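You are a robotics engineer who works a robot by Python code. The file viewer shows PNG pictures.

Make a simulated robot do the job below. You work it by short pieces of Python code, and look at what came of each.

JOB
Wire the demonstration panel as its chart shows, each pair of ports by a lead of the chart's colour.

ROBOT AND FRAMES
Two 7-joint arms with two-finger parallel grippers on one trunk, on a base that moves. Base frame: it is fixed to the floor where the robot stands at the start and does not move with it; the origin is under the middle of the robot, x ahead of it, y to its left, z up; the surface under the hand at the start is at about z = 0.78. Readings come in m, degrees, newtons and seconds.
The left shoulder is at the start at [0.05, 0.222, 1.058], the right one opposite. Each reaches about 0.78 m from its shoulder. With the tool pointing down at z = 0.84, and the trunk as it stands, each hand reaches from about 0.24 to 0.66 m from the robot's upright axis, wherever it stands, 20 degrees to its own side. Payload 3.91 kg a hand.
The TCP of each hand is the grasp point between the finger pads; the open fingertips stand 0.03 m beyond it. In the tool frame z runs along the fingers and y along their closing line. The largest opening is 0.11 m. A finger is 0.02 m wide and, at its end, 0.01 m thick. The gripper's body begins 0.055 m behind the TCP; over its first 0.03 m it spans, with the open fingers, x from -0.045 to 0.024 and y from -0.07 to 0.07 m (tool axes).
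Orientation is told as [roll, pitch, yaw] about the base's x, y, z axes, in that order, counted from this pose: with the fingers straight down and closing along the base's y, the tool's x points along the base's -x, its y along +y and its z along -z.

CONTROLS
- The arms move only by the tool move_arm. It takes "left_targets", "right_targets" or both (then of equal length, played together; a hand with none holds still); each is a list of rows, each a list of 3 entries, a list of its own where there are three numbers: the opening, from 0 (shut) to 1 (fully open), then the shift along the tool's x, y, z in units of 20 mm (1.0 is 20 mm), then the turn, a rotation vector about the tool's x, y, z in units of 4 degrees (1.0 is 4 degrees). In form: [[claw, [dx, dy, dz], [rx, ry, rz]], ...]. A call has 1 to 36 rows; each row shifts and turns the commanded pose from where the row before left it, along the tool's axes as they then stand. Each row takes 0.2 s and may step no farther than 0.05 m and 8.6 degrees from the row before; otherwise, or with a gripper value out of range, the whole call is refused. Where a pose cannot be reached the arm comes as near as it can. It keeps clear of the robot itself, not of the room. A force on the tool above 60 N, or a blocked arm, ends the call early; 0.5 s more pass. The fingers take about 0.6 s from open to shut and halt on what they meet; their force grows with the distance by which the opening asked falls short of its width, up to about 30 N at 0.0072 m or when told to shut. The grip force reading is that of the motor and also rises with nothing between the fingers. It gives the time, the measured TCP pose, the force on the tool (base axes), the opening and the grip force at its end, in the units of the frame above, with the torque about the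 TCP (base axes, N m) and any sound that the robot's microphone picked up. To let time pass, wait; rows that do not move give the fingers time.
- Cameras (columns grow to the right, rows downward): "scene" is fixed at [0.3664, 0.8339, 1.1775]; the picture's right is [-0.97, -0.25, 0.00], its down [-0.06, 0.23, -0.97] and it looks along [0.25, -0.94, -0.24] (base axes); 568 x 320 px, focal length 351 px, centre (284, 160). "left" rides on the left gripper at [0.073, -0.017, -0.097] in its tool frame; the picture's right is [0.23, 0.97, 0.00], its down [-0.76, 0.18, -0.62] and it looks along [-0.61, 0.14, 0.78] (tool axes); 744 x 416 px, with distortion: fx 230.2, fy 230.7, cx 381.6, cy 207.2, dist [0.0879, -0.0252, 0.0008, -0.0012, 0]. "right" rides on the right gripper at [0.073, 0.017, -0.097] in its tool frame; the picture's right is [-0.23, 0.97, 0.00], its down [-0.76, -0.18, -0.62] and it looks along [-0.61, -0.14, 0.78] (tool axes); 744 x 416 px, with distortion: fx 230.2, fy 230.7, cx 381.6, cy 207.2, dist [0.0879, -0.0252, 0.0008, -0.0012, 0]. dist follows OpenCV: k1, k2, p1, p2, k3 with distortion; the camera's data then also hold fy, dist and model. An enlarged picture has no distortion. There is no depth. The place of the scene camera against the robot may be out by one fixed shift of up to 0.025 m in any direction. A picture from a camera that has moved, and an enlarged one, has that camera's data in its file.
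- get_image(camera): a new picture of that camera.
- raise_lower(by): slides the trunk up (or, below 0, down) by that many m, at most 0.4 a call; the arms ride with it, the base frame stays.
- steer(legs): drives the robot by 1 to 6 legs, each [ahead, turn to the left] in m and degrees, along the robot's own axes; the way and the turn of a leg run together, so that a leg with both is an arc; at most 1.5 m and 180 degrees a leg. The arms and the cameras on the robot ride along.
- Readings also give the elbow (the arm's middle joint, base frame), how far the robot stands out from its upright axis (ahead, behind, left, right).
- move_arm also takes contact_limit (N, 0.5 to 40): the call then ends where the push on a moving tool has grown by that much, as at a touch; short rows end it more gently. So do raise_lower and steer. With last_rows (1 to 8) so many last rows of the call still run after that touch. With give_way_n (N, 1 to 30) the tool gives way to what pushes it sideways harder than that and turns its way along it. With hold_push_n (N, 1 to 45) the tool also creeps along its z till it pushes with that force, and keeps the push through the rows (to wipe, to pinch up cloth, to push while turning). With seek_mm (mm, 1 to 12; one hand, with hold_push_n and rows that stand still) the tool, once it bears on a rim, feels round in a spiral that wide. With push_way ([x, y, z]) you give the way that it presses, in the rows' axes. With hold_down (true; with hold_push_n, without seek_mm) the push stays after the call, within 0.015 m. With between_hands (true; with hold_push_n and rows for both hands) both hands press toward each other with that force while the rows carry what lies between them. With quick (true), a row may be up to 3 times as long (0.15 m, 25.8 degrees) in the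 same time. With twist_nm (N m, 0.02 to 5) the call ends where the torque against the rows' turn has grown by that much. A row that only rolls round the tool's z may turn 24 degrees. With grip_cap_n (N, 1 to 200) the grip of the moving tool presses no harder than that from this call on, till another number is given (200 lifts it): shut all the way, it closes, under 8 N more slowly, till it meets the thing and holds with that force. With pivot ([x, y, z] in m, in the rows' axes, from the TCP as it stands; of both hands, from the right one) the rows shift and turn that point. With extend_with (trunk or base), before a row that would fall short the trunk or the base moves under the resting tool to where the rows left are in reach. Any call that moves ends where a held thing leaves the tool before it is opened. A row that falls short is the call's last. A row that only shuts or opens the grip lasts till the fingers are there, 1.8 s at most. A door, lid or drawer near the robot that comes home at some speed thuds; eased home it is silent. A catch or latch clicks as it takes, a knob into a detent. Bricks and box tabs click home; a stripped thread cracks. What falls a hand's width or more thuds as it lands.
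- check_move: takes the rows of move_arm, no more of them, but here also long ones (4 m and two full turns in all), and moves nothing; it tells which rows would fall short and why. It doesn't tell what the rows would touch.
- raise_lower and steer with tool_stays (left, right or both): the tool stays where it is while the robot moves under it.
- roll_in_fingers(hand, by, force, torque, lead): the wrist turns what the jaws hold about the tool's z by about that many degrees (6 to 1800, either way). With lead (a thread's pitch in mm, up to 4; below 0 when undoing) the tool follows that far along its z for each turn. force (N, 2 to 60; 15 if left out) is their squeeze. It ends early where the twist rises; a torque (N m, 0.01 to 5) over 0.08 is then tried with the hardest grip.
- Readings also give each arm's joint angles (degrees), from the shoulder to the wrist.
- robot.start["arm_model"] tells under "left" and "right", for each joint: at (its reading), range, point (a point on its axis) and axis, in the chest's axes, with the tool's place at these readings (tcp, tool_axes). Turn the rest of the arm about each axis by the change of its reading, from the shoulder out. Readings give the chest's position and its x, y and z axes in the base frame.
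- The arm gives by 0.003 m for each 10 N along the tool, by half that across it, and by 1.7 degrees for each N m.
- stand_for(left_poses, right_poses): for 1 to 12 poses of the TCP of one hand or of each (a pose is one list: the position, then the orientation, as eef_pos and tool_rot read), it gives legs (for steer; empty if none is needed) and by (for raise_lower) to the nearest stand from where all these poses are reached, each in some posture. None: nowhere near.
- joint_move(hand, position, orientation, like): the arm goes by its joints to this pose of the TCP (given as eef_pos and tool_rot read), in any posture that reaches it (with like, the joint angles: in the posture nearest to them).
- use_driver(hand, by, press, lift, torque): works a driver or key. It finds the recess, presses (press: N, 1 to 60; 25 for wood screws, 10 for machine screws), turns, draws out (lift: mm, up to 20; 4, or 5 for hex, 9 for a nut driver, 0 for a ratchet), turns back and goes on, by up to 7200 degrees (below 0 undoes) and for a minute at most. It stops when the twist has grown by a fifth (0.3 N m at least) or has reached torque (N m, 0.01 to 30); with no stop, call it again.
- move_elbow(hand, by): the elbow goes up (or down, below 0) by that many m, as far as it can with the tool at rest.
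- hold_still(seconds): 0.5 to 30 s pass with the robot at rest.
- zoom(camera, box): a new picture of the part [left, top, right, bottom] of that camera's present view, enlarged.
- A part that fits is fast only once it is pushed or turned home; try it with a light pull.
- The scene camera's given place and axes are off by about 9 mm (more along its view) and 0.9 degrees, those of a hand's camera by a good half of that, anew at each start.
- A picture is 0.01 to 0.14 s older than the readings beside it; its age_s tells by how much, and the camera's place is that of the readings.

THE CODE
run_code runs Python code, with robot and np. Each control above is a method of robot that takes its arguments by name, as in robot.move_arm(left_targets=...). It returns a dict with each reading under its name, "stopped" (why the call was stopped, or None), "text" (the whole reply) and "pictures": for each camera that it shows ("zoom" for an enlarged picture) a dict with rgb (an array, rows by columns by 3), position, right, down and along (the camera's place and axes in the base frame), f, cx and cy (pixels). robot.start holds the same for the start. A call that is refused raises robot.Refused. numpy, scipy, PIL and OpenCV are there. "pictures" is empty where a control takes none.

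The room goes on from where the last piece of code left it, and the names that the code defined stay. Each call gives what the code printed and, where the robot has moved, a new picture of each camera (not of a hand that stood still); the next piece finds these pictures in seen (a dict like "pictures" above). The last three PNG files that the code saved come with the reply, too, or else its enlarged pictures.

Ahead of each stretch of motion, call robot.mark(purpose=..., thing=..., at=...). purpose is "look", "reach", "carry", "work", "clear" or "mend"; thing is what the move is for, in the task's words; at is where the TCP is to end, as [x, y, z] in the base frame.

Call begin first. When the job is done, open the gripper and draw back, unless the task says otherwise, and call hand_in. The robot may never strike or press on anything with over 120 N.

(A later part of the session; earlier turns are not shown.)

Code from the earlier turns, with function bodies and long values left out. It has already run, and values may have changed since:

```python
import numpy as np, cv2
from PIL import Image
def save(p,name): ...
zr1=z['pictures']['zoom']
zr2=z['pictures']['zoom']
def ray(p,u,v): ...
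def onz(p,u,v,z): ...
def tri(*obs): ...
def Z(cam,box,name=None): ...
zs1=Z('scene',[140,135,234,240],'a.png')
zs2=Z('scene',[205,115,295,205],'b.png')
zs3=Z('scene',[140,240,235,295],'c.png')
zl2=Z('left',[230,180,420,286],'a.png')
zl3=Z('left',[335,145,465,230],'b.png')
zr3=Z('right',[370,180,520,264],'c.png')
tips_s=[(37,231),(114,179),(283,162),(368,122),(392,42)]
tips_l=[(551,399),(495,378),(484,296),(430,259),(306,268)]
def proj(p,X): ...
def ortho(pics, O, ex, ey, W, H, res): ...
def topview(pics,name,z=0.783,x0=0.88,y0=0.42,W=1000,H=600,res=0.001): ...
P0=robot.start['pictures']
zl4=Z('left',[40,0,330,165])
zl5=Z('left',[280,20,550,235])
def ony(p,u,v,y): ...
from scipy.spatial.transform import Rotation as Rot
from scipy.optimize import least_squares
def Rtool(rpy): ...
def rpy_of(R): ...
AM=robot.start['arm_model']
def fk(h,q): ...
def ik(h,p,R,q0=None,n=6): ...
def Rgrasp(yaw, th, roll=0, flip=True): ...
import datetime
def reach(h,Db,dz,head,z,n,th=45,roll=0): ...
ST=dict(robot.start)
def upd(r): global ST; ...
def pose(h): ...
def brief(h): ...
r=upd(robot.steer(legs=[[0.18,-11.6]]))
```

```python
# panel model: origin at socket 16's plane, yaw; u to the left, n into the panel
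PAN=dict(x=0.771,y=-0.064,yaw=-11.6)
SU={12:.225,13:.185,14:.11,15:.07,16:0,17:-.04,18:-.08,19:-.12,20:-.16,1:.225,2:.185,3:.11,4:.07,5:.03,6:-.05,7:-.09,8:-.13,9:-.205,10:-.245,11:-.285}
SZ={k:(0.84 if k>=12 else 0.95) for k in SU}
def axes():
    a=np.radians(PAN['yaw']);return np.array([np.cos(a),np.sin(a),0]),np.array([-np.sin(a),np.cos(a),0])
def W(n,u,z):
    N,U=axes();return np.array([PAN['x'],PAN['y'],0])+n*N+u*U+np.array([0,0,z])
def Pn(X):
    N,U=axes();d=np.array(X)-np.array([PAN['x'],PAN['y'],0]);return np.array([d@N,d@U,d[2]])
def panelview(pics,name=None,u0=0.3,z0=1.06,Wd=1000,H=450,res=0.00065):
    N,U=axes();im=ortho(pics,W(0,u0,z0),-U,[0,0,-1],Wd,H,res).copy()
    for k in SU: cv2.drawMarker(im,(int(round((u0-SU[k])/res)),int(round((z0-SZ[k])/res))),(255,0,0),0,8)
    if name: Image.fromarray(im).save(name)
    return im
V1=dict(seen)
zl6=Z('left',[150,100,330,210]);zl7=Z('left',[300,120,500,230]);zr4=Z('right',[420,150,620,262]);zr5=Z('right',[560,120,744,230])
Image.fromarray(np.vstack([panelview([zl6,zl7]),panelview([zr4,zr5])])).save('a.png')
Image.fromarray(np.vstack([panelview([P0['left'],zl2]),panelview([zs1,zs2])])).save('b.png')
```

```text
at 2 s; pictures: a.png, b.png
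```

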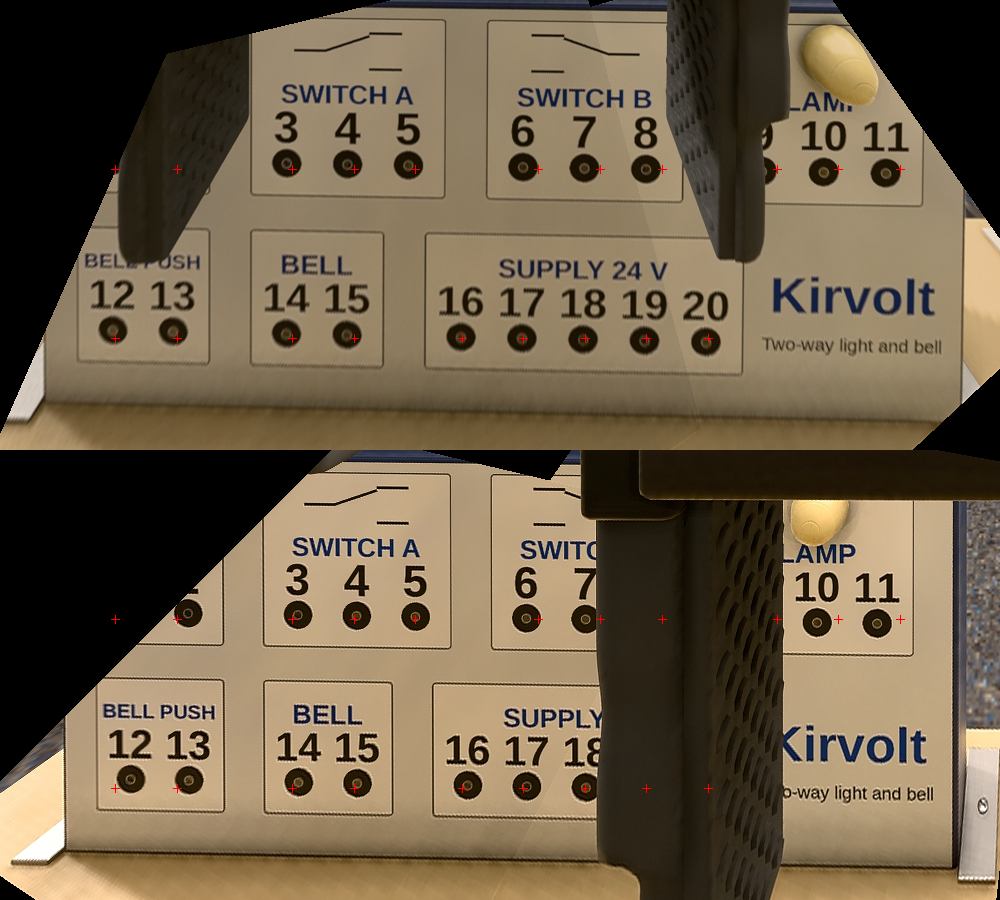

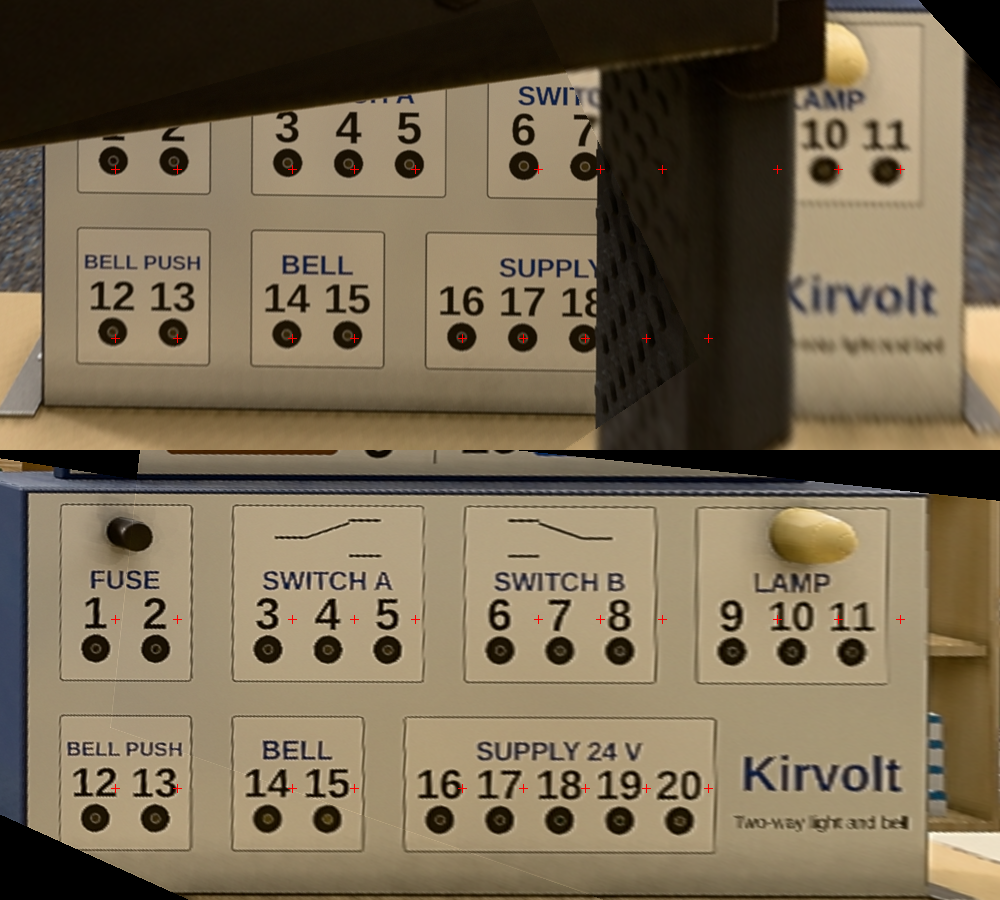

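```python
from scipy import ndimage as ndi
CAL={c:np.zeros(6) for c in('left','right','scene')}
def cor(p,cam,extra=None):
    q=dict(p);c=CAL[cam] if extra is None else extra
    R=np.array([p['right'],p['down'],p['along']]).T
    u_,s_,v_=np.linalg.svd(R);R=u_@v_
    q['position']=np.array(p['position'])+R@c[:3];R=R@Rot.from_rotvec(c[3:]).as_matrix()
    q['right'],q['down'],q['along']=R.T;return q
def layout(p,g):
    return {16:0,17:-p,6:-p,18:-2*p,7:-2*p,19:-3*p,8:-3*p,20:-4*p,5:g-p,4:g,15:g,3:g+p,14:g+p,2:2*g+p,13:2*g+p,1:2*g+2*p,12:2*g+2*p,9:-3*p-g,10:-4*p-g,11:-5*p-g}
SU=layout(0.039,0.073)
def find_socket(q,k,du=0,dz=0,search=0.012,res=0.0002):
    # q: (corrected) picture. returns pixel of the ring's centre, radius, share of the rim seen
    N,U=axes();hw=search+0.014;n=int(2*hw/res)
    C=W(0,SU[k]+du,SZ[k]+dz);uv=proj(q,C)[0];h,w=q['rgb'].shape[:2]
    if not(0<uv[0]<w and 0<uv[1]<h) or (C-q['position'])@q['along']<0.02: return None
    O=C+hw*U+[0,0,hw]
    im=ortho([q],O,-U,[0,0,-1],n,n,res).astype(np.float32);valid=im.sum(2)>0;g=ndi.gaussian_filter(im.mean(2),1.0)
    r=0.0092/res;yy,xx=np.mgrid[-60:61,-60:61];rr=np.hypot(xx,yy)
    ker=((rr>r*1.08)&(rr<r*1.25))/((rr>r*1.08)&(rr<r*1.25)).sum()-((rr>r*.55)&(rr<r*.92))/((rr>r*.55)&(rr<r*.92)).sum()
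    sc_=cv2.filter2D(g,-1,ker.astype(np.float32));m=int((hw-search)/res);sub=sc_[m:n-m,m:n-m]
    cy,cx=np.array(np.unravel_index(sub.argmax(),sub.shape))+m
    if sub.max()<20: return None
    an=np.linspace(0,2*np.pi,120,endpoint=False);rs=np.arange(r*.75,r*1.25,0.25)
    for it in range(2):
        X=cx+np.outer(np.cos(an),rs);Y=cy+np.outer(np.sin(an),rs)
        pr=ndi.map_coordinates(g,[Y,X],order=1);ok=ndi.map_coordinates(valid.astype(float),[Y,X],order=1).min(1)>0.99
        gr=ndi.gaussian_filter1d(pr,4,axis=1,order=1);j=gr.argmax(1)
        con=pr[:,-8:].mean(1)-pr[:,:8].mean(1);ok&=(con>0.6*np.percentile(con,80))&(con>25)&(j>3)&(j<len(rs)-4)
        if ok.sum()<40: return None
        px=X[np.arange(120),j][ok];py=Y[np.arange(120),j][ok]
        s=least_squares(lambda v:np.hypot(px-v[0],py-v[1])-v[2],[cx,cy,r],loss='cauchy',f_scale=0.7);cx,cy,r2=s.x
    inl=(np.abs(s.fun)<1.5).sum()/120
    if inl<0.55: return None
    X=O+res*(cx*(-U)+cy*np.array([0,0,-1]))
    return proj(q,X)[0],r2*res,inl,Pn(X)
OBS=[]  # (cam, view id, raw picture without rgb, socket, pixel)
def addobs(cam,vid,pics,ks=range(1,21),du=0,dz=0,search=0.012,show=True):
    out={}
    for p in pics:
        q=cor(p,cam)
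        for k in ks:
            f=find_socket(q,k,du,dz,search)
            if f is not None and (k not in out or f[2]*p['f']>out[k][0][2]*out[k][1]['f']): out[k]=(f,p)
    for k,(f,p) in sorted(out.items()):
        OBS.append((cam,vid,{a:b for a,b in p.items() if a!='rgb'},k,f[0]))
    if show: print(cam,vid,[(k,round((f[3][1]-SU[k])*1000,1),round((f[3][2]-SZ[k])*1000,1),round(f[1]*1000,1),round(f[2],2)) for k,(f,p) in sorted(out.items())])
    return out
np.set_printoptions(legacy='1.25')
addobs('left','l0',[zl2]);addobs('left','l1',[zl6,zl7]);addobs('right','r0',[zr3]);addobs('right','r1',[zr4,zr5]);addobs('scene','s',[zs1,zs2],du=0.012,dz=-0.02);
```

```text
left l0 [(1, 2.5, 5.9, 9.2, 0.98), (2, 2.2, 5.5, 9.2, 1.0), (3, 1.3, 4.5, 9.2, 0.98), (4, 0.8, 4.0, 9.3, 1.0), (5, 0.2, 3.5, 9.3, 1.0), (6, -1.2, 2.6, 9.3, 1.0), (7, -1.8, 2.1, 9.3, 0.74), (12, 3.0, 4.7, 9.1, 0.92), (13, 2.7, 4.2, 9.1, 0.96), (14, 1.9, 3.1, 9.1, 0.97), (15, 1.4, 2.5, 9.2, 0.96), (16, 0.2, 1.4, 9.2, 0.98), (17, -0.4, 0.8, 9.3, 0.96), (18, -0.9, 0.3, 9.1, 0.75)]
left l1 [(3, 1.9, 4.2, 9.2, 0.98), (4, 1.4, 3.6, 9.2, 0.92), (5, 0.8, 2.9, 9.3, 0.98), (6, -0.7, 1.7, 9.3, 0.98), (7, -1.6, 1.0, 9.3, 0.94), (8, -2.5, 0.4, 9.3, 0.96), (10, -6.0, -1.5, 9.4, 0.92), (11, -7.4, -2.2, 9.4, 0.92), (12, 2.7, 5.7, 9.0, 0.66), (13, 2.7, 5.0, 9.1, 0.65), (14, 2.0, 3.3, 9.0, 0.72), (15, 1.7, 2.6, 9.2, 0.82), (16, 0.6, 1.2, 9.1, 0.72), (17, 0.1, 0.4, 9.2, 0.78), (18, -0.7, -0.4, 9.2, 0.84), (19, -1.5, -1.1, 9.2, 0.82), (20, -2.4, -1.8, 9.3, 0.81)]
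right r0 [(16, 0.3, -0.8, 9.3, 0.99), (17, 0.4, -1.3, 9.4, 0.99), (18, 0.4, -1.7, 9.4, 0.99), (19, 0.4, -2.3, 9.4, 1.0), (20, 0.3, -2.8, 9.4, 1.0)]
right r1 [(2, -7.1, 4.1, 9.1, 0.79), (3, -5.4, 3.2, 9.2, 0.98), (4, -4.6, 2.6, 9.2, 1.0), (5, -3.9, 2.0, 9.2, 0.99), (6, -2.9, 1.0, 9.3, 1.0), (7, -2.4, 0.4, 9.2, 0.71), (10, -1.8, -1.8, 9.4, 1.0), (11, -1.9, -2.4, 9.4, 1.0), (12, -8.8, 6.4, 9.1, 0.98), (13, -7.7, 5.7, 9.2, 0.93), (14, -5.9, 4.4, 9.2, 0.98), (15, -5.1, 3.7, 9.2, 0.99), (16, -3.8, 2.5, 9.2, 0.97), (17, -3.2, 1.7, 9.3, 1.0), (18, -2.6, 1.0, 9.2, 0.71)]
scene s [(1, 14.0, -18.7, 9.1, 0.97), (2, 14.1, -18.9, 9.2, 1.0), (3, 14.1, -19.3, 9.1, 0.94), (4, 14.1, -19.5, 9.1, 0.95), (5, 14.3, -19.7, 9.1, 0.99), (6, 14.2, -20.0, 9.2, 0.93), (7, 14.3, -20.2, 9.2, 0.98), (8, 14.3, -20.3, 9.2, 0.97), (9, 14.4, -20.7, 9.2, 0.86), (10, 14.5, -20.8, 9.1, 0.86), (11, 14.5, -21.1, 9.1, 0.72), (12, 14.4, -18.9, 9.1, 0.93), (13, 14.4, -19.1, 9.1, 0.87), (14, 14.4, -19.4, 9.1, 0.96), (15, 14.5, -19.6, 9.1, 0.94), (16, 14.5, -20.1, 9.2, 0.93), (17, 14.4, -20.3, 9.2, 0.93), (18, 14.5, -20.4, 9.2, 0.96), (19, 14.4, -20.6, 9.1, 0.92), (20, 14.6, -20.8, 9.2, 0.91)]
at 2 s; pictures: none, as the robot has not moved
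```

```python
LAY=dict(p=0.039,g=0.073,z0=0.84,dz=0.11)
VCOR={}
def ba(show=True):
    global SU,SZ
    vids=sorted({o[1] for o in OBS if o[0]!='scene'});cams=['left','right','scene']
    def unpack(x):
        return x[:7],{c:x[7+6*i:13+6*i] for i,c in enumerate(cams)},{v:x[25+6*i:31+6*i] for i,v in enumerate(vids)}
    groups={}
    for o in OBS: groups.setdefault((o[0],o[1],o[2]['f'],o[2]['cx'],o[2]['cy']),[]).append(o)
    def f(x,split=False):
        pn,cal,vc=unpack(x);su=layout(pn[3],pn[4]);a=pn[2];U=np.array([-np.sin(a),np.cos(a),0]);res=[]
        for (cam,vid,*_),os_ in groups.items():
            q=cor(os_[0][2],cam,cal[cam])
            if cam!='scene':
                c=vc[vid];dR=Rot.from_rotvec(c[3:]).as_matrix();T=q['position']+0.12*q['along']
                q['position']=T+dR@(q['position']-T)+c[:3]
                for a_ in('right','down','along'): q[a_]=dR@q[a_]
            X=np.array([[pn[0],pn[1],pn[5]+(pn[6] if o[3]<12 else 0)]+su[o[3]]*U for o in os_])
            dist=np.linalg.norm(X-q['position'],axis=1)[:,None]
            e=(proj(q,X)-np.array([o[4] for o in os_]))/q['f']/(0.0002+0.00008/dist)
            res.append(e.ravel())
        res=np.concatenate(res)
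        pri=[cal['left']/([.004]*3+[.009]*3),cal['right']/([.004]*3+[.009]*3),cal['scene']/([.02]*3+[.016]*3)]+[vc[v]/([.0004]*3+[.0012]*3) for v in vids]
        return res if split else np.concatenate([res]+pri)
    x0=np.r_[PAN['x'],PAN['y'],np.radians(PAN['yaw']),LAY['p'],LAY['g'],LAY['z0'],LAY['dz'],CAL['left'],CAL['right'],CAL['scene'],np.concatenate([VCOR.get(v,np.zeros(6)) for v in vids])]
    s=least_squares(f,x0,loss='soft_l1',f_scale=2,x_scale=1e-3)
    pn,cal,vc=unpack(s.x);PAN.update(x=pn[0],y=pn[1],yaw=np.degrees(pn[2]));LAY.update(p=pn[3],g=pn[4],z0=pn[5],dz=pn[6]);CAL.update(cal);VCOR.update(vc)
    SU=layout(pn[3],pn[4]);SZ={k:pn[5]+(pn[6] if k<12 else 0) for k in SU}
    sd=np.sqrt(np.diag(np.linalg.inv(s.jac.T@s.jac)))
    if show:
        print('rms',np.sqrt((f(s.x,True)**2).mean()).round(2),'panel',pn.round(5),'yaw',round(PAN['yaw'],2),'sd',(sd[:7]*1000).round(2))
        for i,c in enumerate(cams): print(c,(cal[c][:3]*1000).round(1),np.degrees(cal[c][3:]).round(2),'sd',(sd[7+6*i:10+6*i]*1000).round(1),np.degrees(sd[10+6*i:13+6*i]).round(2))
        for v in vids[-6:]: print(v,(vc[v][:3]*1000).round(2),np.degrees(vc[v][3:]).round(2))
ba()
for a,b in zip(tips_s,tips_l): X,e=tri((cor(zs3,'scene'),*a),(cor(zl3,'left'),*b));print(Pn(X),e)
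def tableview(pics,name=None,z=0.787,n0=0.02,u0=0.42,Wd=1300,H=620,res=0.00066):
    N,U=axes();im=ortho(pics,W(n0,u0,z),-U,-N,Wd,H,res).copy()
    st=0.05 if res>0.0004 else 0.02
    for x in np.arange(-0.5,0.1,st):
        r=int(round((n0-x)/res)); cv2.line(im,(0,r),(10,r),(255,0,0),1); cv2.putText(im,'%.2f'%x,(12,r+4),0,0.35,(255,0,0),1)
    for y in np.arange(-0.6,0.6,st):
        c=int(round((u0-y)/res)); cv2.line(im,(c,0),(c,10),(255,0,0),1); cv2.putText(im,'%.2f'%y,(c-14,22),0,0.35,(255,0,0),1)
    if name: Image.fromarray(im).save(name)
    return im
zl8=Z('left',[120,10,340,130]);zl9=Z('left',[330,20,590,165])
Image.fromarray(np.vstack([tableview([cor(p,'left') for p in(V1['left'],zl8,zl9)],H=260),tableview([cor(p,'left') for p in(P0['left'],zl4,zl5)],H=260),tableview([cor(p,'right') for p in(P0['right'],zr1,zr2)],H=260)])).save('a.png')
```

```text
rms 0.22 panel [ 0.77   -0.0645 -0.2099  0.0394  0.074   0.8367  0.1115] yaw -12.03 sd [3.92 3.55 3.73 0.18 0.34 4.11 0.53]
left [ 1.  -1.5  5.7] [ 0.33 -0.23 -0.13] sd [3.2 3.  3.7] [0.07 0.14 0.17]
right [-3.3  1.3 -4.6] [ 0.24 -0.05 -0.27] sd [2.4 2.6 3.2] [0.07 0.14 0.17]
scene [  2.  -15.2  -5.7] [0.3  0.43 0.08] sd [6.  4.  6.2] [0.05 0.22 0.09]
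l0 [-0.01 -0.03  0.09] [ 0.   -0.02  0.03]
l1 [ 0.03  0.04 -0.14] [-0.    0.03 -0.03]
r0 [ 0.07 -0.01 -0.05] [-0.   -0.   -0.03]
r1 [-0.09  0.    0.09] [0.   0.01 0.03]
[-0.0522  0.3529  0.7905] [0.0002, 0.0002]
[-0.0515  0.3164  0.7904] [0.0003, 0.0003]
[-0.0987  0.2803  0.7906] [0.0002, 0.0002]
[-0.1074  0.2429  0.7901] [0.0001, 0.0001]
[-0.0751  0.1878  0.7904] [0.0001, 0.0001]
at 2 s; pictures: a.png
```

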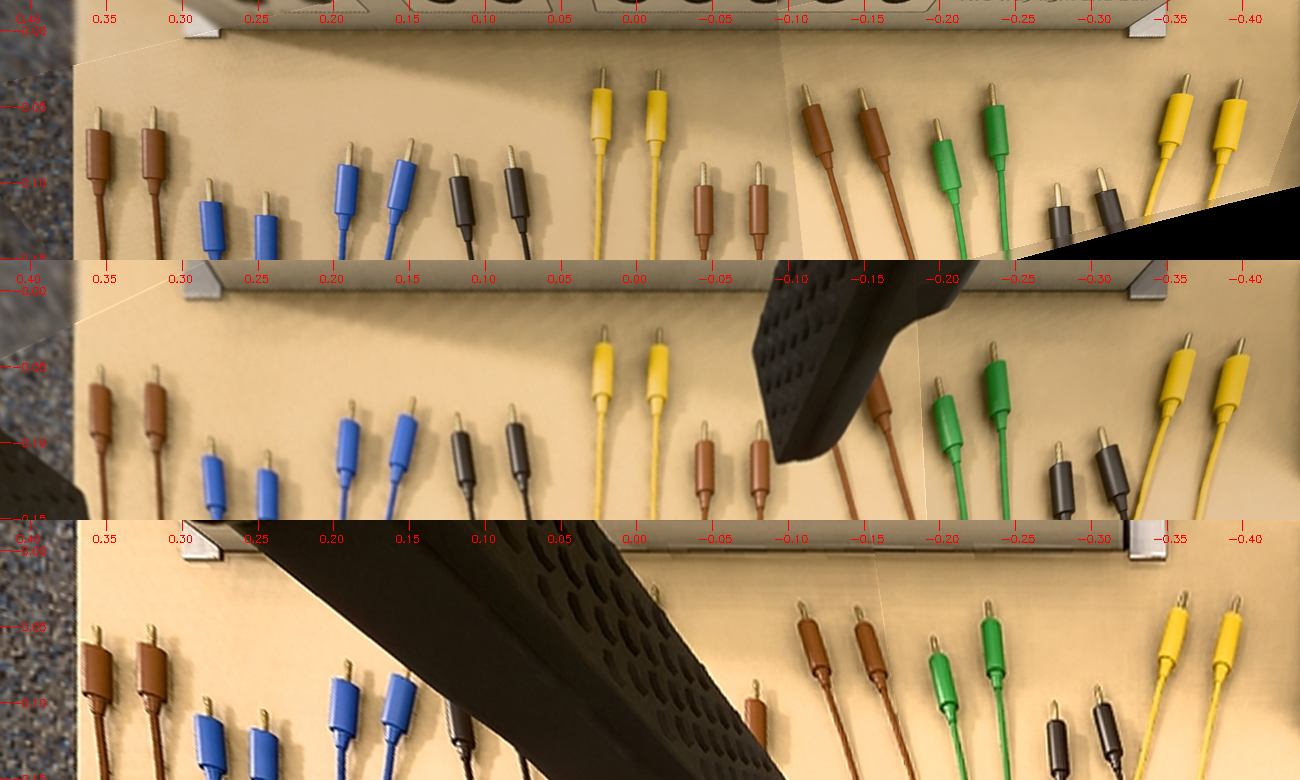

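```python
from scipy.spatial.transform import Slerp
CLAW={'left':1.0,'right':1.0}
def plan(h,wps,v=0.034,w=7.0,blend=0.6,start=None,ramp=2.0,nmin=2):
    # wps: list of (pos,R,claw); smooth path from the present pose. returns list of (pos,R,claw), one per row
    p0,Ra=pose(h) if start is None else start[:2]
    P=[p0]+[np.array(x[0],float) for x in wps];Rs=[Ra]+[x[1] for x in wps];C=[CLAW[h] if start is None else start[2]]+[x[2] for x in wps]
    s=[0]
    for i in range(1,len(P)):
        a=np.degrees(Rot.from_matrix(Rs[i-1].T@Rs[i]).magnitude())
        s.append(s[-1]+max(np.linalg.norm(P[i]-P[i-1])/v,a/w,1e-3))
    s=np.array(s);ss=np.linspace(0,s[-1],600)
    q=Slerp(s,Rot.from_matrix(np.array(Rs)))(ss).as_quat()
    for i in range(1,len(q)):
        if q[i]@q[i-1]<0:q[i]*=-1
    D=np.c_[np.array([np.interp(ss,s,np.array(P)[:,j]) for j in range(3)]).T,q]
    if len(P)>2 and blend>0:
        sg=min(blend/(ss[1]-ss[0]),120);m=min(int(4*sg)+1,598)
        E=np.vstack([2*D[0]-D[m:0:-1],D,2*D[-1]-D[-2:-m-2:-1]]);D=ndi.gaussian_filter1d(E,sg,axis=0)[m:-m]
    cl=np.interp(ss,s,C)
    n=max(nmin,int(np.ceil(s[-1]+min(ramp,s[-1]))));k=np.arange(n)+0.5
    vel=np.minimum(1,np.minimum(k,n-k)/max(ramp,1e-6));t=np.cumsum(vel)/vel.sum()*s[-1]
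    out=[]
    for tt in t:
        d=np.array([np.interp(tt,ss,D[:,j]) for j in range(7)])
        out.append((d[:3],Rot.from_quat(d[3:]).as_matrix(),float(np.interp(tt,ss,cl))))
    out[-1]=(P[-1],Rs[-1],C[-1]);return out
def torows(h,path,start=None):
    p,R=pose(h) if start is None else start[:2];rows=[]
    for pp,RR,c in path:
        rows.append([float(np.clip(c,0,1)),(R.T@(pp-p)/0.02).tolist(),(np.degrees(Rot.from_matrix(R.T@RR).as_rotvec())/4).tolist()]);p,R=pp,RR
    return rows
def check(h,path):
    rows=torows(h,path[::max(1,len(path)//18)]+[path[-1]] if len(path)>36 else path)
    return robot.check_move(**{h+'_targets':rows})['text']
def run(h,path,**kw):
    rows=torows(h,path)
    for i in range(0,len(rows),36):
        r=upd(robot.move_arm(**{h+'_targets':rows[i:i+36]},**kw));CLAW[h]=rows[min(i+35,len(rows)-1)][0]
        if r['stopped']: print('STOPPED',r['stopped']);break
    return r
def Rg(dyaw=0,th=45,roll=0): return Rgrasp(PAN['yaw']+dyaw,th,roll)
FT=np.array([0.0086,0,0.0409])   # the plug's front face in tool axes
def tcp_for(F,R): return np.array(F)-R@FT
def Rz(a): return Rot.from_euler('z',a,degrees=True).as_matrix()
p0,Ra=pose('left')
pre=tcp_for(W(-0.075,0.022,0.79+0.075),Rg())
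wps=[(W(-0.19,0.07,1.12),Rgrasp(PAN['yaw']-115,12),0.8),(W(-0.20,0.07,1.02),Rgrasp(PAN['yaw']-50,32),0.5),(pre,Rg(),0.22)]
path=plan('left',wps,w=7.8);print(len(path),check('left',path))
def trace(h,path,step=3):
    Rb=Rz(-ST['robot x, y, heading'][2]);c=np.array(ST['chest position']);q=np.array(ST[h+'_joint angles'])
    for pp,RR,_ in path[::step]+[path[-1]]:
        e,q=ik(h,Rb@(pp-c),Rb@RR,q,n=1);print(Pn(pp).round(3),round(e,1),q.round(0),Pn(Rb.T@fk(h,q)[2][3]+c).round(2))
trace('left',path)
```

```text
26 every row is in reach
[-0.121 -0.01   1.169] 0.0 [ 133.    9. -105.   54.  -51.  109. -132.] [-0.32  0.17  1.25]
[-0.144  0.017  1.153] 0.0 [ 134.   18. -105.   67.  -47.  106. -108.] [-0.33  0.22  1.25]
[-0.169  0.046  1.135] 0.0 [ 133.   29. -103.   79.  -46.  102.  -82.] [-0.34  0.27  1.24]
[-0.19   0.069  1.114] 0.0 [130.  39. -99.  91. -48.  98. -56.] [-0.35  0.32  1.21]
[-0.194  0.07   1.08 ] 0.0 [121.  49. -90. 104. -56.  89. -30.] [-0.36  0.36  1.17]
[-0.197  0.07   1.046] 0.0 [112.  57. -83. 116. -68.  79.  -4.] [-0.38  0.38  1.13]
[-0.19   0.065  1.006] 0.0 [103.  60. -80. 127. -86.  72.  25.] [-0.38  0.39  1.1 ]
[-0.15   0.043  0.947] 0.0 [  97.   51.  -89.  129. -117.   72.   60.] [-0.34  0.36  1.08]
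[-0.113  0.024  0.893] 0.0 [  96.   36. -103.  122. -136.   78.   92.] [-0.29  0.31  1.08]
[-0.11   0.022  0.888] 0.0 [  96.   35. -104.  121. -137.   78.   95.] [-0.29  0.3   1.08]
at 2 s; pictures: scene
```

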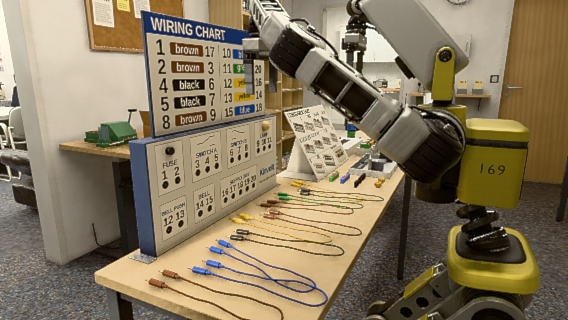

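```python
robot.mark(purpose='reach',thing='yellow lead, plug for port 14',at=pre.round(3).tolist())
r=run('left',path);print(r['text']);print(pre,rpy_of(Rg()))
p,R=pose('left');pc=r['pictures']['left'] if 'left' in r['pictures'] else None
print(R.T@(pc['position']-p),R.T@pc['along'],R.T@pc['right'])
```

```text
t: 7.6
left_eef_pos: [0.6681, -0.0189, 0.8883]
left_tool_rot: [0.3, 45.1, 168.2]
left_contact_force: [0.4, 0.0, 0.3]
left_wrist_torque: [0.02, -0.02, -0.02]
left_opening: 0.0251
left_grip_force: 0.0
left_joint angles: [113.7, 28.2, -123.4, 121.0, -132.2, 66.1, 107.6]
left_elbow: [0.5432, 0.2632, 1.1557]
right_eef_pos: [0.4369, -0.3802, 1.211]
right_tool_rot: [0.0, 0.0, -11.6]
right_contact_force: [-0.7, 0.2, 0.4]
right_wrist_torque: [0.01, 0.01, 0.03]
right_opening: 0.1102
right_grip_force: 0.1
right_joint angles: [-7.6, 135.0, 42.5, 88.8, -41.3, 113.0, -149.9]
right_elbow: [0.188, -0.4495, 1.2738]
left joints allow a turn about the tool's z of: [300.0, -110.0]
trunk travel left (down, up): [-0.3, 0.182]
robot x, y, heading: [0.1786, -0.0163, -11.6]
stands out: [0.509, 0.293, 0.417, 0.497]
chest position: [0.1782, -0.0168, 1.0586]
chest axes: [[0.98, -0.1992, 0.0], [0.1992, 0.98, 0.0], [0.0, 0.0, 1.0]]
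[ 0.667  -0.0201  0.8878] [  0.     45.    167.974]
Traceback (most recent call last):
  File "code16", line 5, in <module>
    print(R.T@(pc['position']-p),R.T@pc['along'],R.T@pc['right'])
               ~~^^^^^^^^^^^^
TypeError: 'NoneType' object is not subscriptable
at 8 s; pictures: scene, left
```

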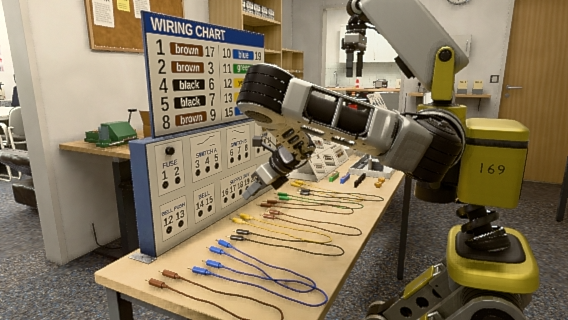

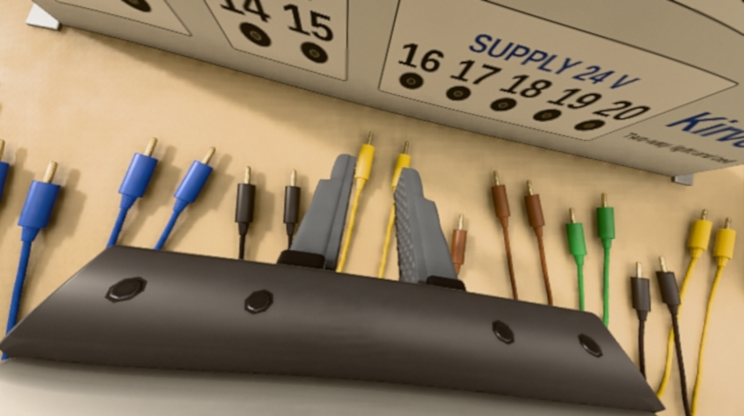

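```python
pc=seen['left'];p,R=pose('left')
print(R.T@(pc['position']-p),R.T@pc['along'],R.T@pc['right'])
za=Z('left',[220,0,440,123]);zb=Z('left',[400,40,620,163])
addobs('left','l2',[za,zb],ks=range(12,21));ba()
zc=Z('left',[300,110,470,205],'a.png')
tableview([cor(zc,'left')],'b.png',z=0.7885,n0=-0.01,u0=0.07,Wd=700,H=600,res=0.00015)
Z('scene',[225,130,330,235],'c.png')
```

```text
[ 0.0729 -0.0149 -0.0963] [-0.6059  0.1413  0.7828] [0.2273 0.9739 0.0001]
left l2 [(14, 6.2, 0.5, 9.3, 1.0), (15, 6.5, 0.4, 9.3, 1.0), (16, 7.0, 0.2, 9.3, 1.0), (17, 7.1, 0.0, 9.3, 1.0), (18, 7.3, -0.1, 9.3, 0.99), (19, 7.4, -0.2, 9.3, 1.0), (20, 7.5, -0.3, 9.3, 1.0)]
rms 0.22 panel [ 0.7717 -0.0613 -0.2091  0.0396  0.0742  0.8351  0.1119] yaw -11.98 sd [1.4  0.47 1.91 0.07 0.13 3.33 0.18]
left [ 4.  -0.7  6.5] [ 0.33 -0.19 -0.2 ] sd [0.5 1.1 3.3] [0.07 0.06 0.09]
right [-1.4  1.1 -4.8] [ 0.24 -0.01 -0.3 ] sd [0.9 1.4 3.2] [0.07 0.09 0.1 ]
scene [  0.9 -13.4 -11.4] [0.3  0.39 0.07] sd [2.8 3.2 1.9] [0.05 0.13 0.07]
l0 [-0.04 -0.04  0.09] [ 0.01 -0.02  0.  ]
l1 [ 0.06  0.05 -0.14] [ 0.    0.02 -0.06]
l2 [-0.01 -0.02  0.  ] [-0.02  0.    0.05]
r0 [ 0.06 -0.01 -0.05] [ 0.   -0.   -0.03]
r1 [-0.08  0.01  0.08] [-0.    0.01  0.03]
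at 8 s; pictures: a.png, b.png, c.png
```

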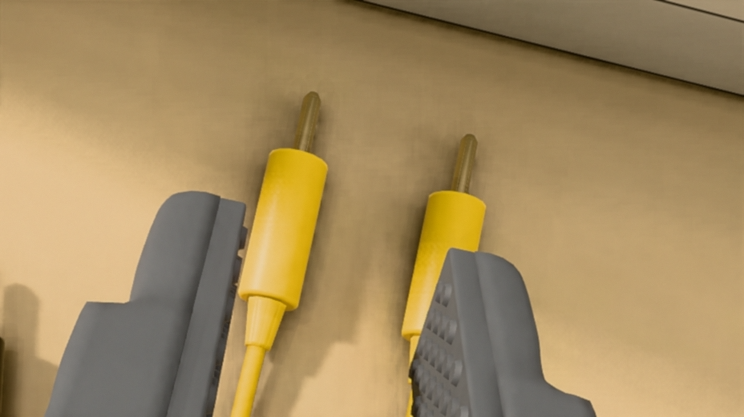

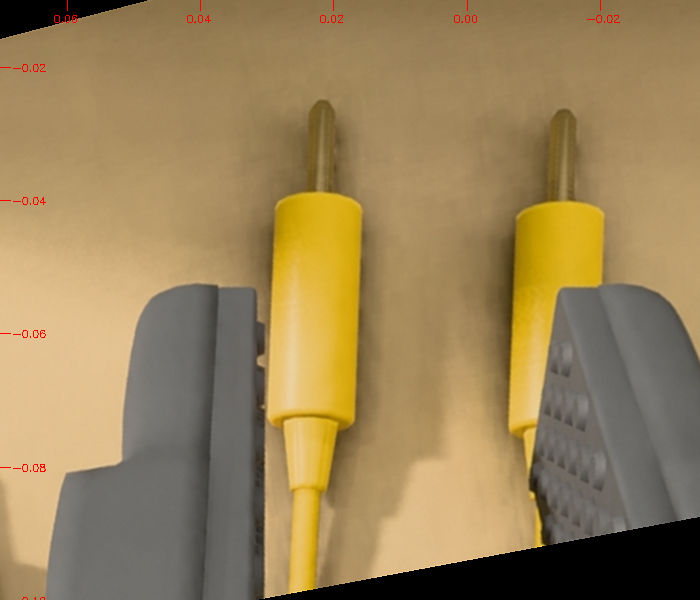

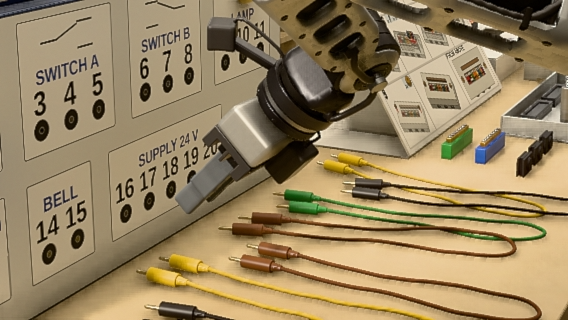

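```python
for i in range(2):
    g=robot.get_image(camera='right');print(g.keys());print({a:b for a,b in g['pictures']['right'].items() if a in('position','along','right')})
print({a:b for a,b in V1['right'].items() if a in('position','along','right')})
def camR(p):
    u_,s_,v_=np.linalg.svd(np.array([p['right'],p['down'],p['along']]).T);return u_@v_
for h in('left','right'):
    m=AM[h];T=np.array(m['tool_axes']).T;tc=np.array(m['tcp'])+[0,0,1.058]
    print(h,T.T@(P0[h]['position']-tc),'\n',T.T@camR(P0[h]))
    p,R=pose(h);pp=seen[h] if h in seen else V1[h];print(R.T@(pp['position']-p),'\n',R.T@camR(pp))
```

```text
dict_keys(['stopped', 'text', 'taken', 'pictures'])
{'position': array([ 0.3687, -0.3503,  1.3086]), 'right': array([0.4179, 0.9084, 0.0015]), 'along': array([ 0.5675, -0.2597, -0.7813])}
dict_keys(['stopped', 'text', 'taken', 'pictures'])
{'position': array([ 0.3687, -0.3503,  1.3086]), 'right': array([0.4179, 0.9084, 0.0015]), 'along': array([ 0.5675, -0.2597, -0.7813])}
{'position': array([ 0.3685, -0.3502,  1.3085]), 'right': array([0.4177, 0.9085, 0.0015]), 'along': array([ 0.5674, -0.2596, -0.7814])}
left [ 0.0732 -0.0169 -0.0978] 
 [[ 0.2277 -0.7623 -0.6058]
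 [ 0.9737  0.1788  0.141 ]
 [ 0.0009 -0.622   0.783 ]]
[ 0.0729 -0.0149 -0.0963] 
 [[ 0.2272 -0.7624 -0.6059]
 [ 0.9738  0.1779  0.1413]
 [ 0.     -0.6222  0.7829]]
right [ 0.0734  0.0176 -0.0982] 
 [[-0.2281 -0.7609 -0.6075]
 [ 0.9736 -0.1783 -0.1423]
 [-0.     -0.6239  0.7815]]
[ 0.0728  0.0156 -0.0976] 
 [[-0.2267 -0.7608 -0.6081]
 [ 0.974  -0.1781 -0.1403]
 [-0.0015 -0.6241  0.7813]]
at 8 s; pictures: none, as the robot has not moved
```

```python
MT={};MR={}
for h,s_ in(('left',1),('right',-1)):
    r_=np.array([s_*0.2279,0.9737,0]);a_=np.array([-0.6067,s_*0.1417,0.7822]);r_/=np.linalg.norm(r_);a_-=r_*(a_@r_);a_/=np.linalg.norm(a_)
    MR[h]=np.array([r_,np.cross(a_,r_),a_]).T;MT[h]=np.array([0.0733,-s_*0.0172,-0.098])
PC={}
def posepic(h,p): R=camR(p)@MR[h].T;return np.array(p['position'])-R@MT[h],R
def look(h):
    p=robot.get_image(camera=h)['pictures'][h];PC[h]=p;return p
def pose(h): return posepic(h,look(h))
DIM=dict(rb=0.0065,Lb=0.033,rp=0.002,Lp=0.014)
def axis_of(yaw,pitch):
    a=np.radians(PAN['yaw']+yaw);b=np.radians(pitch);return np.array([np.cos(a)*np.cos(b),np.sin(a)*np.cos(b),np.sin(b)])
def contour(cam,F,A,D,inhand=False):
    # points of the outline, and an offset outwards for each
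    v=cam-F;e=v-A*(v@A);d=np.linalg.norm(e);e/=d;s=np.cross(A,e);P=[];Nn=[];T=[]
    def side(r,ss,tag):
        c=r/d;sn=np.sqrt(1-c*c)
        for sg in(1,-1):
            nrm=c*e+sg*sn*s
            for x in ss: P.append(F+x*A+r*nrm);Nn.append(nrm);T.append(tag)
    side(D['rb'],np.linspace(-0.001,-(0.0065 if inhand else D['Lb']-0.002),10 if inhand else 18),0)
    side(D['rp'],np.linspace(0.004,D['Lp']-0.0028,10),1)
    for a in np.radians(np.linspace(-65,65,15)):
        nrm=np.cos(a)*e+np.sin(a)*s;P.append(F+D['rb']*nrm);Nn.append(A);T.append(2)
    for a in np.radians([-60,-52,-44,44,52,60]):
        nrm=(np.cos(a)*e+np.sin(a)*s) if (v@A>-D['Lb']) else (-np.cos(a)*e+np.sin(a)*s)
        P.append(F-D['Lb']*A+D['rb']*nrm);Nn.append(-A);T.append(3)
    C=F+(D['Lp']-D['rp'])*A;w=(cam-C)/np.linalg.norm(cam-C);t=np.cross(w,s);t*=np.sign(t@A)
    for a in np.radians(np.linspace(-50,50,7)):
        nrm=np.cos(a)*t+np.sin(a)*s;P.append(C+D['rp']*nrm);Nn.append(nrm);T.append(4)
    return np.array(P),np.array(Nn),np.array(T)
def fitplug(q,F0,yaw0,pitch0=0,sig=(0.01,0.01,0.0005,20,1.0),inhand=False,free=(),wins=(0.003,0.002,0.0012,0.0007,0.0005),name=None,coarse=0,skip=()):
    lab=cv2.cvtColor(q['rgb'],cv2.COLOR_RGB2LAB).astype(np.float32);lab[...,0]=np.log(lab[...,0]+25)*90
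    lab=cv2.GaussianBlur(lab,(0,0),1.0);cam=q['position']
    x0=np.r_[Pn(F0),yaw0,pitch0,[DIM[k] for k in free]];x=x0.copy();sg=np.r_[sig,[0.002]*len(free)]
    def model(x):
        D=dict(DIM);D.update(zip(free,x[5:]));return contour(cam,W(*x[:3]),axis_of(x[3],x[4]),D,inhand)
    mm=q['f']/((W(*x[:3])-cam)@q['along'])
    if coarse:
        gx=np.stack([cv2.Sobel(lab[...,c],cv2.CV_32F,1,0) for c in range(3)],-1);gy=np.stack([cv2.Sobel(lab[...,c],cv2.CV_32F,0,1) for c in range(3)],-1)
        sm=0.0004*mm;J=[cv2.GaussianBlur(a,(0,0),sm) for a in((gx*gx).sum(-1),(gx*gy).sum(-1),(gy*gy).sum(-1))];best=(-1,None)
        off=np.arange(-coarse,coarse+1e-6,0.0005);dn,du=[a.ravel() for a in np.meshgrid(off,off)];N_,U_=axes();sh=dn[:,None]*N_+du[:,None]*U_
        for dy in np.arange(-12,12.1,2):
            xx=x.copy();xx[3]+=dy;P,Nn,T=model(xx);n2=proj(q,P+1e-4*Nn)-proj(q,P);n2/=np.linalg.norm(n2,axis=1)[:,None]
            uv=proj(q,(P[None]+sh[:,None]).reshape(-1,3));val=[ndi.map_coordinates(a,[uv[:,1],uv[:,0]],order=0).reshape(len(sh),-1) for a in J]
            sc_=(np.maximum(val[0]*n2[:,0]**2+2*val[1]*n2[:,0]*n2[:,1]+val[2]*n2[:,1]**2,0)**0.25).mean(1);j=sc_.argmax()
            if sc_[j]>best[0]: xx[0]+=dn[j];xx[1]+=du[j];best=(sc_[j],xx)
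        x=best[1];wins=wins[2:]
    for win in wins:
        P,Nn,T=model(x);uv=proj(q,P);n2=proj(q,P+1e-4*Nn)-uv;n2/=np.linalg.norm(n2,axis=1)[:,None]
        ts=np.arange(-win*mm-2,win*mm+2.01,0.25);t2=n2[:,::-1]*[1,-1];pr=0
        for o in(-1.5,0,1.5):
            X=uv[:,:1]+n2[:,:1]*ts+o*t2[:,:1];Y=uv[:,1:]+n2[:,1:]*ts+o*t2[:,1:]
            pr=pr+np.stack([ndi.map_coordinates(lab[...,c],[Y,X],order=1,mode='nearest') for c in range(3)],-1)/3
        g=np.linalg.norm(ndi.gaussian_filter1d(pr,2,axis=1,order=1),axis=2)*4
        j=(g*np.exp(-0.5*(ts/(win*mm*1.2))**2)).argmax(1);gm=g[np.arange(len(j)),j];ok=(gm>1.5)&(j>1)&(j<len(ts)-2)&~np.isin(T,skip)
        tgt=uv+n2*ts[j][:,None]
        def f(x):
            e=((proj(q,model(x)[0])-tgt)*n2).sum(1)/mm/max(win/6,0.0001)
            return np.r_[e[ok]/np.sqrt(1+(e[ok]/1.5)**2)**0.8,(x-x0)/sg]
        s=least_squares(f,x,x_scale=np.r_[.001,.001,.001,1,1,[.001]*len(free)]);x=s.x
    e=((proj(q,model(x)[0])-tgt)*n2).sum(1)/mm*1000
    im=q['rgb'].copy()
    for a,b,o in zip(proj(q,model(x)[0]),tgt,ok): cv2.circle(im,tuple(np.round(a).astype(int).tolist()),1,(255,0,0) if o else (255,0,255),-1)
    if name: Image.fromarray(im).save(name)
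    return dict(F=W(*x[:3]),x=x,A=axis_of(x[3],x[4]),im=im,inl={int(t):round(float((ok&(np.abs(e)<0.25))[T==t].mean()),2) for t in np.unique(T)})
def zoomat(h,X,wd=124):
    p=PC[h] if h in PC else look(h);uv=proj(cor(p,h),X)[0];ht=wd*416/744
    l=float(np.clip(uv[0]-wd/2,0,744-wd));t=float(np.clip(uv[1]-ht/2,0,416-ht))
    return Z(h,[l,t,l+wd,t+ht])
look('left')
for i,(n_,u_) in enumerate(((-0.0405,0.022),(-0.042,-0.014))):
    zz=zoomat('left',W(n_-0.01,u_,0.7885),130)
    f=fitplug(cor(zz,'left'),W(n_,u_,0.7885),0,free=('rb','Lb','rp','Lp'),name='ab'[i]+'.png',coarse=0.004);print(zz['f'],f['x'].round(5),f['inl'])
print(pose('left')[0],rpy_of(pose('left')[1]))
```

```text
1329.0 [-0.0414  0.0222  0.7885 -2.2357 -0.1386  0.0066  0.0318  0.0019  0.0162] {0: 0.92, 1: 1.0, 2: 1.0, 3: 1.0, 4: 1.0}
1327.0 [-0.0427 -0.0139  0.7885 -2.1445 -0.0379  0.0065  0.0318  0.002   0.0162] {0: 0.69, 1: 0.95, 2: 1.0, 3: 0.5, 4: 1.0}
[ 0.6687 -0.0213  0.8868] [  0.2431  45.16   168.1435]
at 8 s; pictures: a.png, b.png
```

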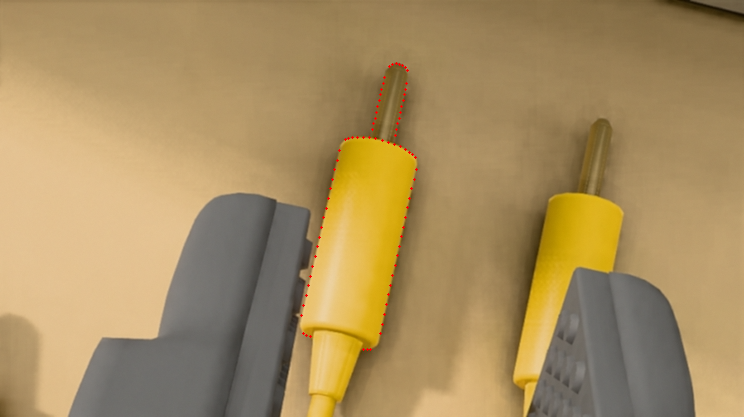

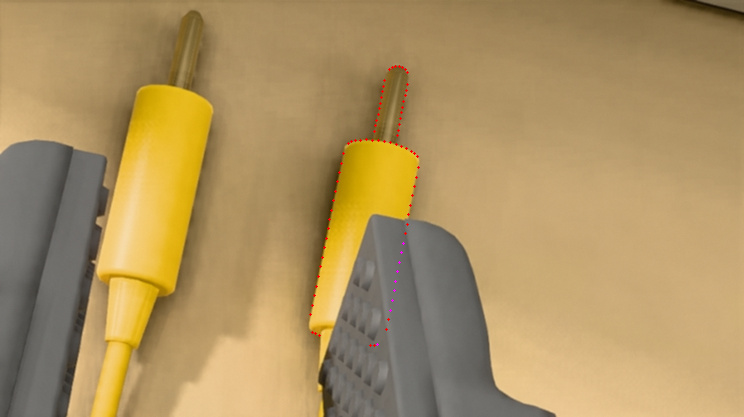

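```python
DIM.update(rb=0.0065,Lb=0.0318,rp=0.002,Lp=0.0161)
R=Rg(-2.2);Fp=W(-0.0414,0.0222,0.7885)
g0=tcp_for(Fp+[0,0,0.006],R)
robot.mark(purpose='reach',thing='yellow lead, plug for port 14',at=tcp_for(Fp,R).round(3).tolist())
r=run('left',plan('left',[(g0+[0,0,0.025],R,0.22),(g0,R,0.22)],v=0.02));brief('left');print(pose('left')[0],g0)
dn=(R.T@[0,0,-0.001]/0.02).tolist()
r=upd(robot.move_arm(left_targets=[[0.22,dn,[0,0,0]]]*13,contact_limit=2.5));print(r['text'])
p,Rm=pose('left');print(p,rpy_of(Rm),'corner z',(p+Rm@[-0.01,0,0.03])[2])
zz=zoomat('left',W(-0.05,0.022,0.7885),150);save(zz,'a.png')
```

```text
left t 9.4 pos [0.702, -0.0192, 0.8194] rot [-0.1, 44.8, 165.9] F [0.2, -0.3, -0.7] open 0.0251 grip 0.0 q [104.5, 26.2, -128.0, 111.2, -142.0, 58.7, 107.9] stopped None
[ 0.7017 -0.0209  0.818 ] [ 0.7018 -0.0224  0.8173]
t: 12.6
left_eef_pos: [0.7003, -0.0211, 0.8087]
left_tool_rot: [-0.1, 44.8, 165.9]
left_contact_force: [0.4, 1.1, 0.2]
left_wrist_torque: [-0.02, -0.03, 0.02]
left_opening: 0.0251
left_grip_force: 0.1
left_joint angles: [102.5, 26.0, -128.0, 110.5, -143.8, 58.9, 108.6]
left_elbow: [0.5618, 0.2475, 1.1036]
right_eef_pos: [0.4369, -0.3802, 1.2109]
right_tool_rot: [0.0, 0.0, -11.6]
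right_contact_force: [0.5, 0.0, -0.1]
right_wrist_torque: [0.02, 0.03, 0.0]
right_opening: 0.1102
right_grip_force: 0.1
right_joint angles: [-7.7, 135.1, 42.5, 88.4, -41.2, 113.2, -150.0]
right_elbow: [0.1854, -0.4496, 1.2729]
left joints allow a turn about the tool's z of: [300.0, -110.0]
trunk travel left (down, up): [-0.299, 0.183]
robot x, y, heading: [0.1786, -0.0163, -11.6]
stands out: [0.542, 0.293, 0.408, 0.496]
chest position: [0.1788, -0.0168, 1.0577]
chest axes: [[0.9799, -0.1993, 0.0001], [0.1993, 0.9799, 0.0], [-0.0001, 0.0, 1.0]]
stopped in row 13 (left hand): the force on the tool changed by as much as was asked; the commanded pose now lies on the row's line, as far along as the tool got
[ 0.7015 -0.0221  0.8073] [ -0.2063  44.8507 165.7729] corner z 0.7789631456580692
at 13 s; pictures: scene, left, a.png
```

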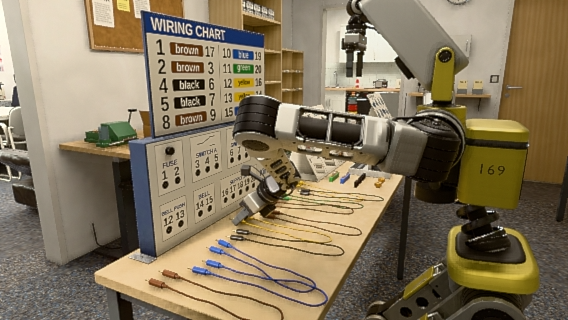

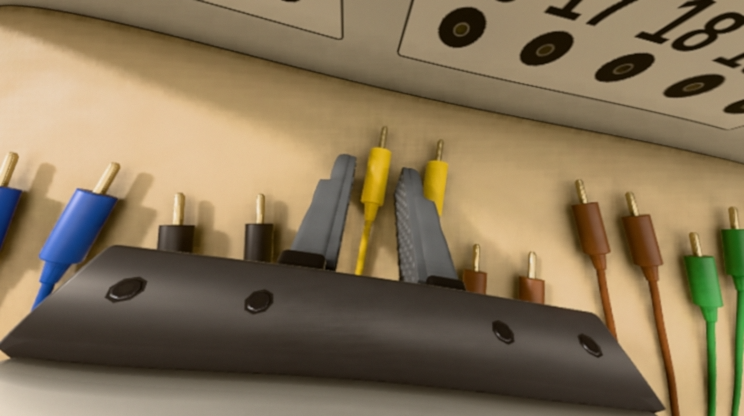

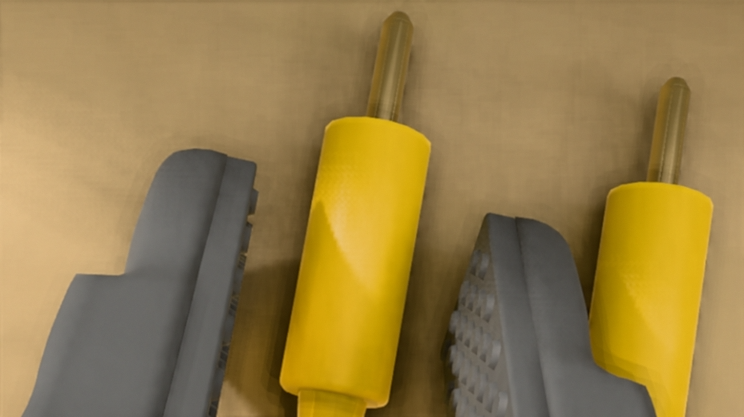

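```python
def sockets_here(h,vid,ks,**kw):
    p=PC[h];q=cor(p,h);pics=[]
    for k in ks:
        uv=proj(q,W(0,SU[k],SZ[k]))[0]
        if 15<uv[0]<729 and 8<uv[1]<400:
            if not any(40<proj(cor(z_,h),W(0,SU[k],SZ[k]))[0][0]<640 and 50<proj(cor(z_,h),W(0,SU[k],SZ[k]))[0][1]<360 for z_ in pics):
                pics.append(zoomat(h,W(0,SU[k],SZ[k]),220))
    return addobs(h,vid,pics,ks=ks,**kw),pics
_=sockets_here('left','l3',range(16,20));ba()
zz=zoomat('left',W(-0.05,0.022,0.7885),150)
f=fitplug(cor(zz,'left'),W(-0.0414,0.0222,0.7885),-2.2,sig=(.01,.01,.005,20,1.),name='a.png',coarse=0.003);print(f['x'],f['inl'])
p,Rm=pose('left');print('in tool',Rm.T@(f['F']-p),Rm.T@f['A'])
q=cor(zz,'left');im=f['im']
for sy in(1,-1):
    pts=[p+Rm@[x,sy*0.0125,z] for x,z in((0.01,0),(0.01,0.03),(-0.01,0.03),(-0.01,0))]
    cv2.polylines(im,[np.round(proj(q,np.array(pts))).astype(np.int32)],False,(0,255,0),1)
Image.fromarray(im).save('a.png')
Z('scene',[205,170,300,235],'b.png');
```

```text
left l3 [(16, 0.0, 0.1, 9.5, 1.0), (17, -0.1, 0.0, 9.5, 1.0), (18, -0.2, -0.0, 9.5, 0.98), (19, -0.4, -0.1, 9.5, 1.0)]
rms 0.22 panel [ 0.7716 -0.0612 -0.2092  0.0396  0.0742  0.8353  0.1119] yaw -11.99 sd [1.36 0.44 1.82 0.06 0.11 3.27 0.15]
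left [ 4.1 -0.7  6.5] [ 0.33 -0.19 -0.21] sd [0.4 1.  3.3] [0.07 0.06 0.09]
right [-1.2  1.  -4.9] [ 0.24 -0.02 -0.3 ] sd [0.8 1.4 3.2] [0.07 0.09 0.1 ]
scene [  0.8 -13.5 -11.2] [0.3  0.4  0.07] sd [2.7 3.2 1.8] [0.05 0.12 0.07]
l0 [-0.01 -0.04  0.08] [ 0.02 -0.02 -0.01]
l1 [ 0.04  0.06 -0.13] [ 0.01  0.03 -0.07]
l2 [-0.06  0.06  0.09] [-0.02  0.    0.04]
l3 [ 0.05 -0.09 -0.09] [-0.    0.01  0.03]
r0 [ 0.07 -0.01 -0.04] [ 0.   -0.   -0.03]
r1 [-0.08  0.02  0.08] [-0.    0.01  0.03]
[-0.0417  0.0224  0.7895 -2.1948 -0.166 ] {0: 1.0, 1: 1.0, 2: 1.0, 3: 1.0, 4: 1.0}
in tool [0.0123 0.0002 0.0372] [0.7069 0.0018 0.7073]
at 13 s; pictures: a.png, b.png
```

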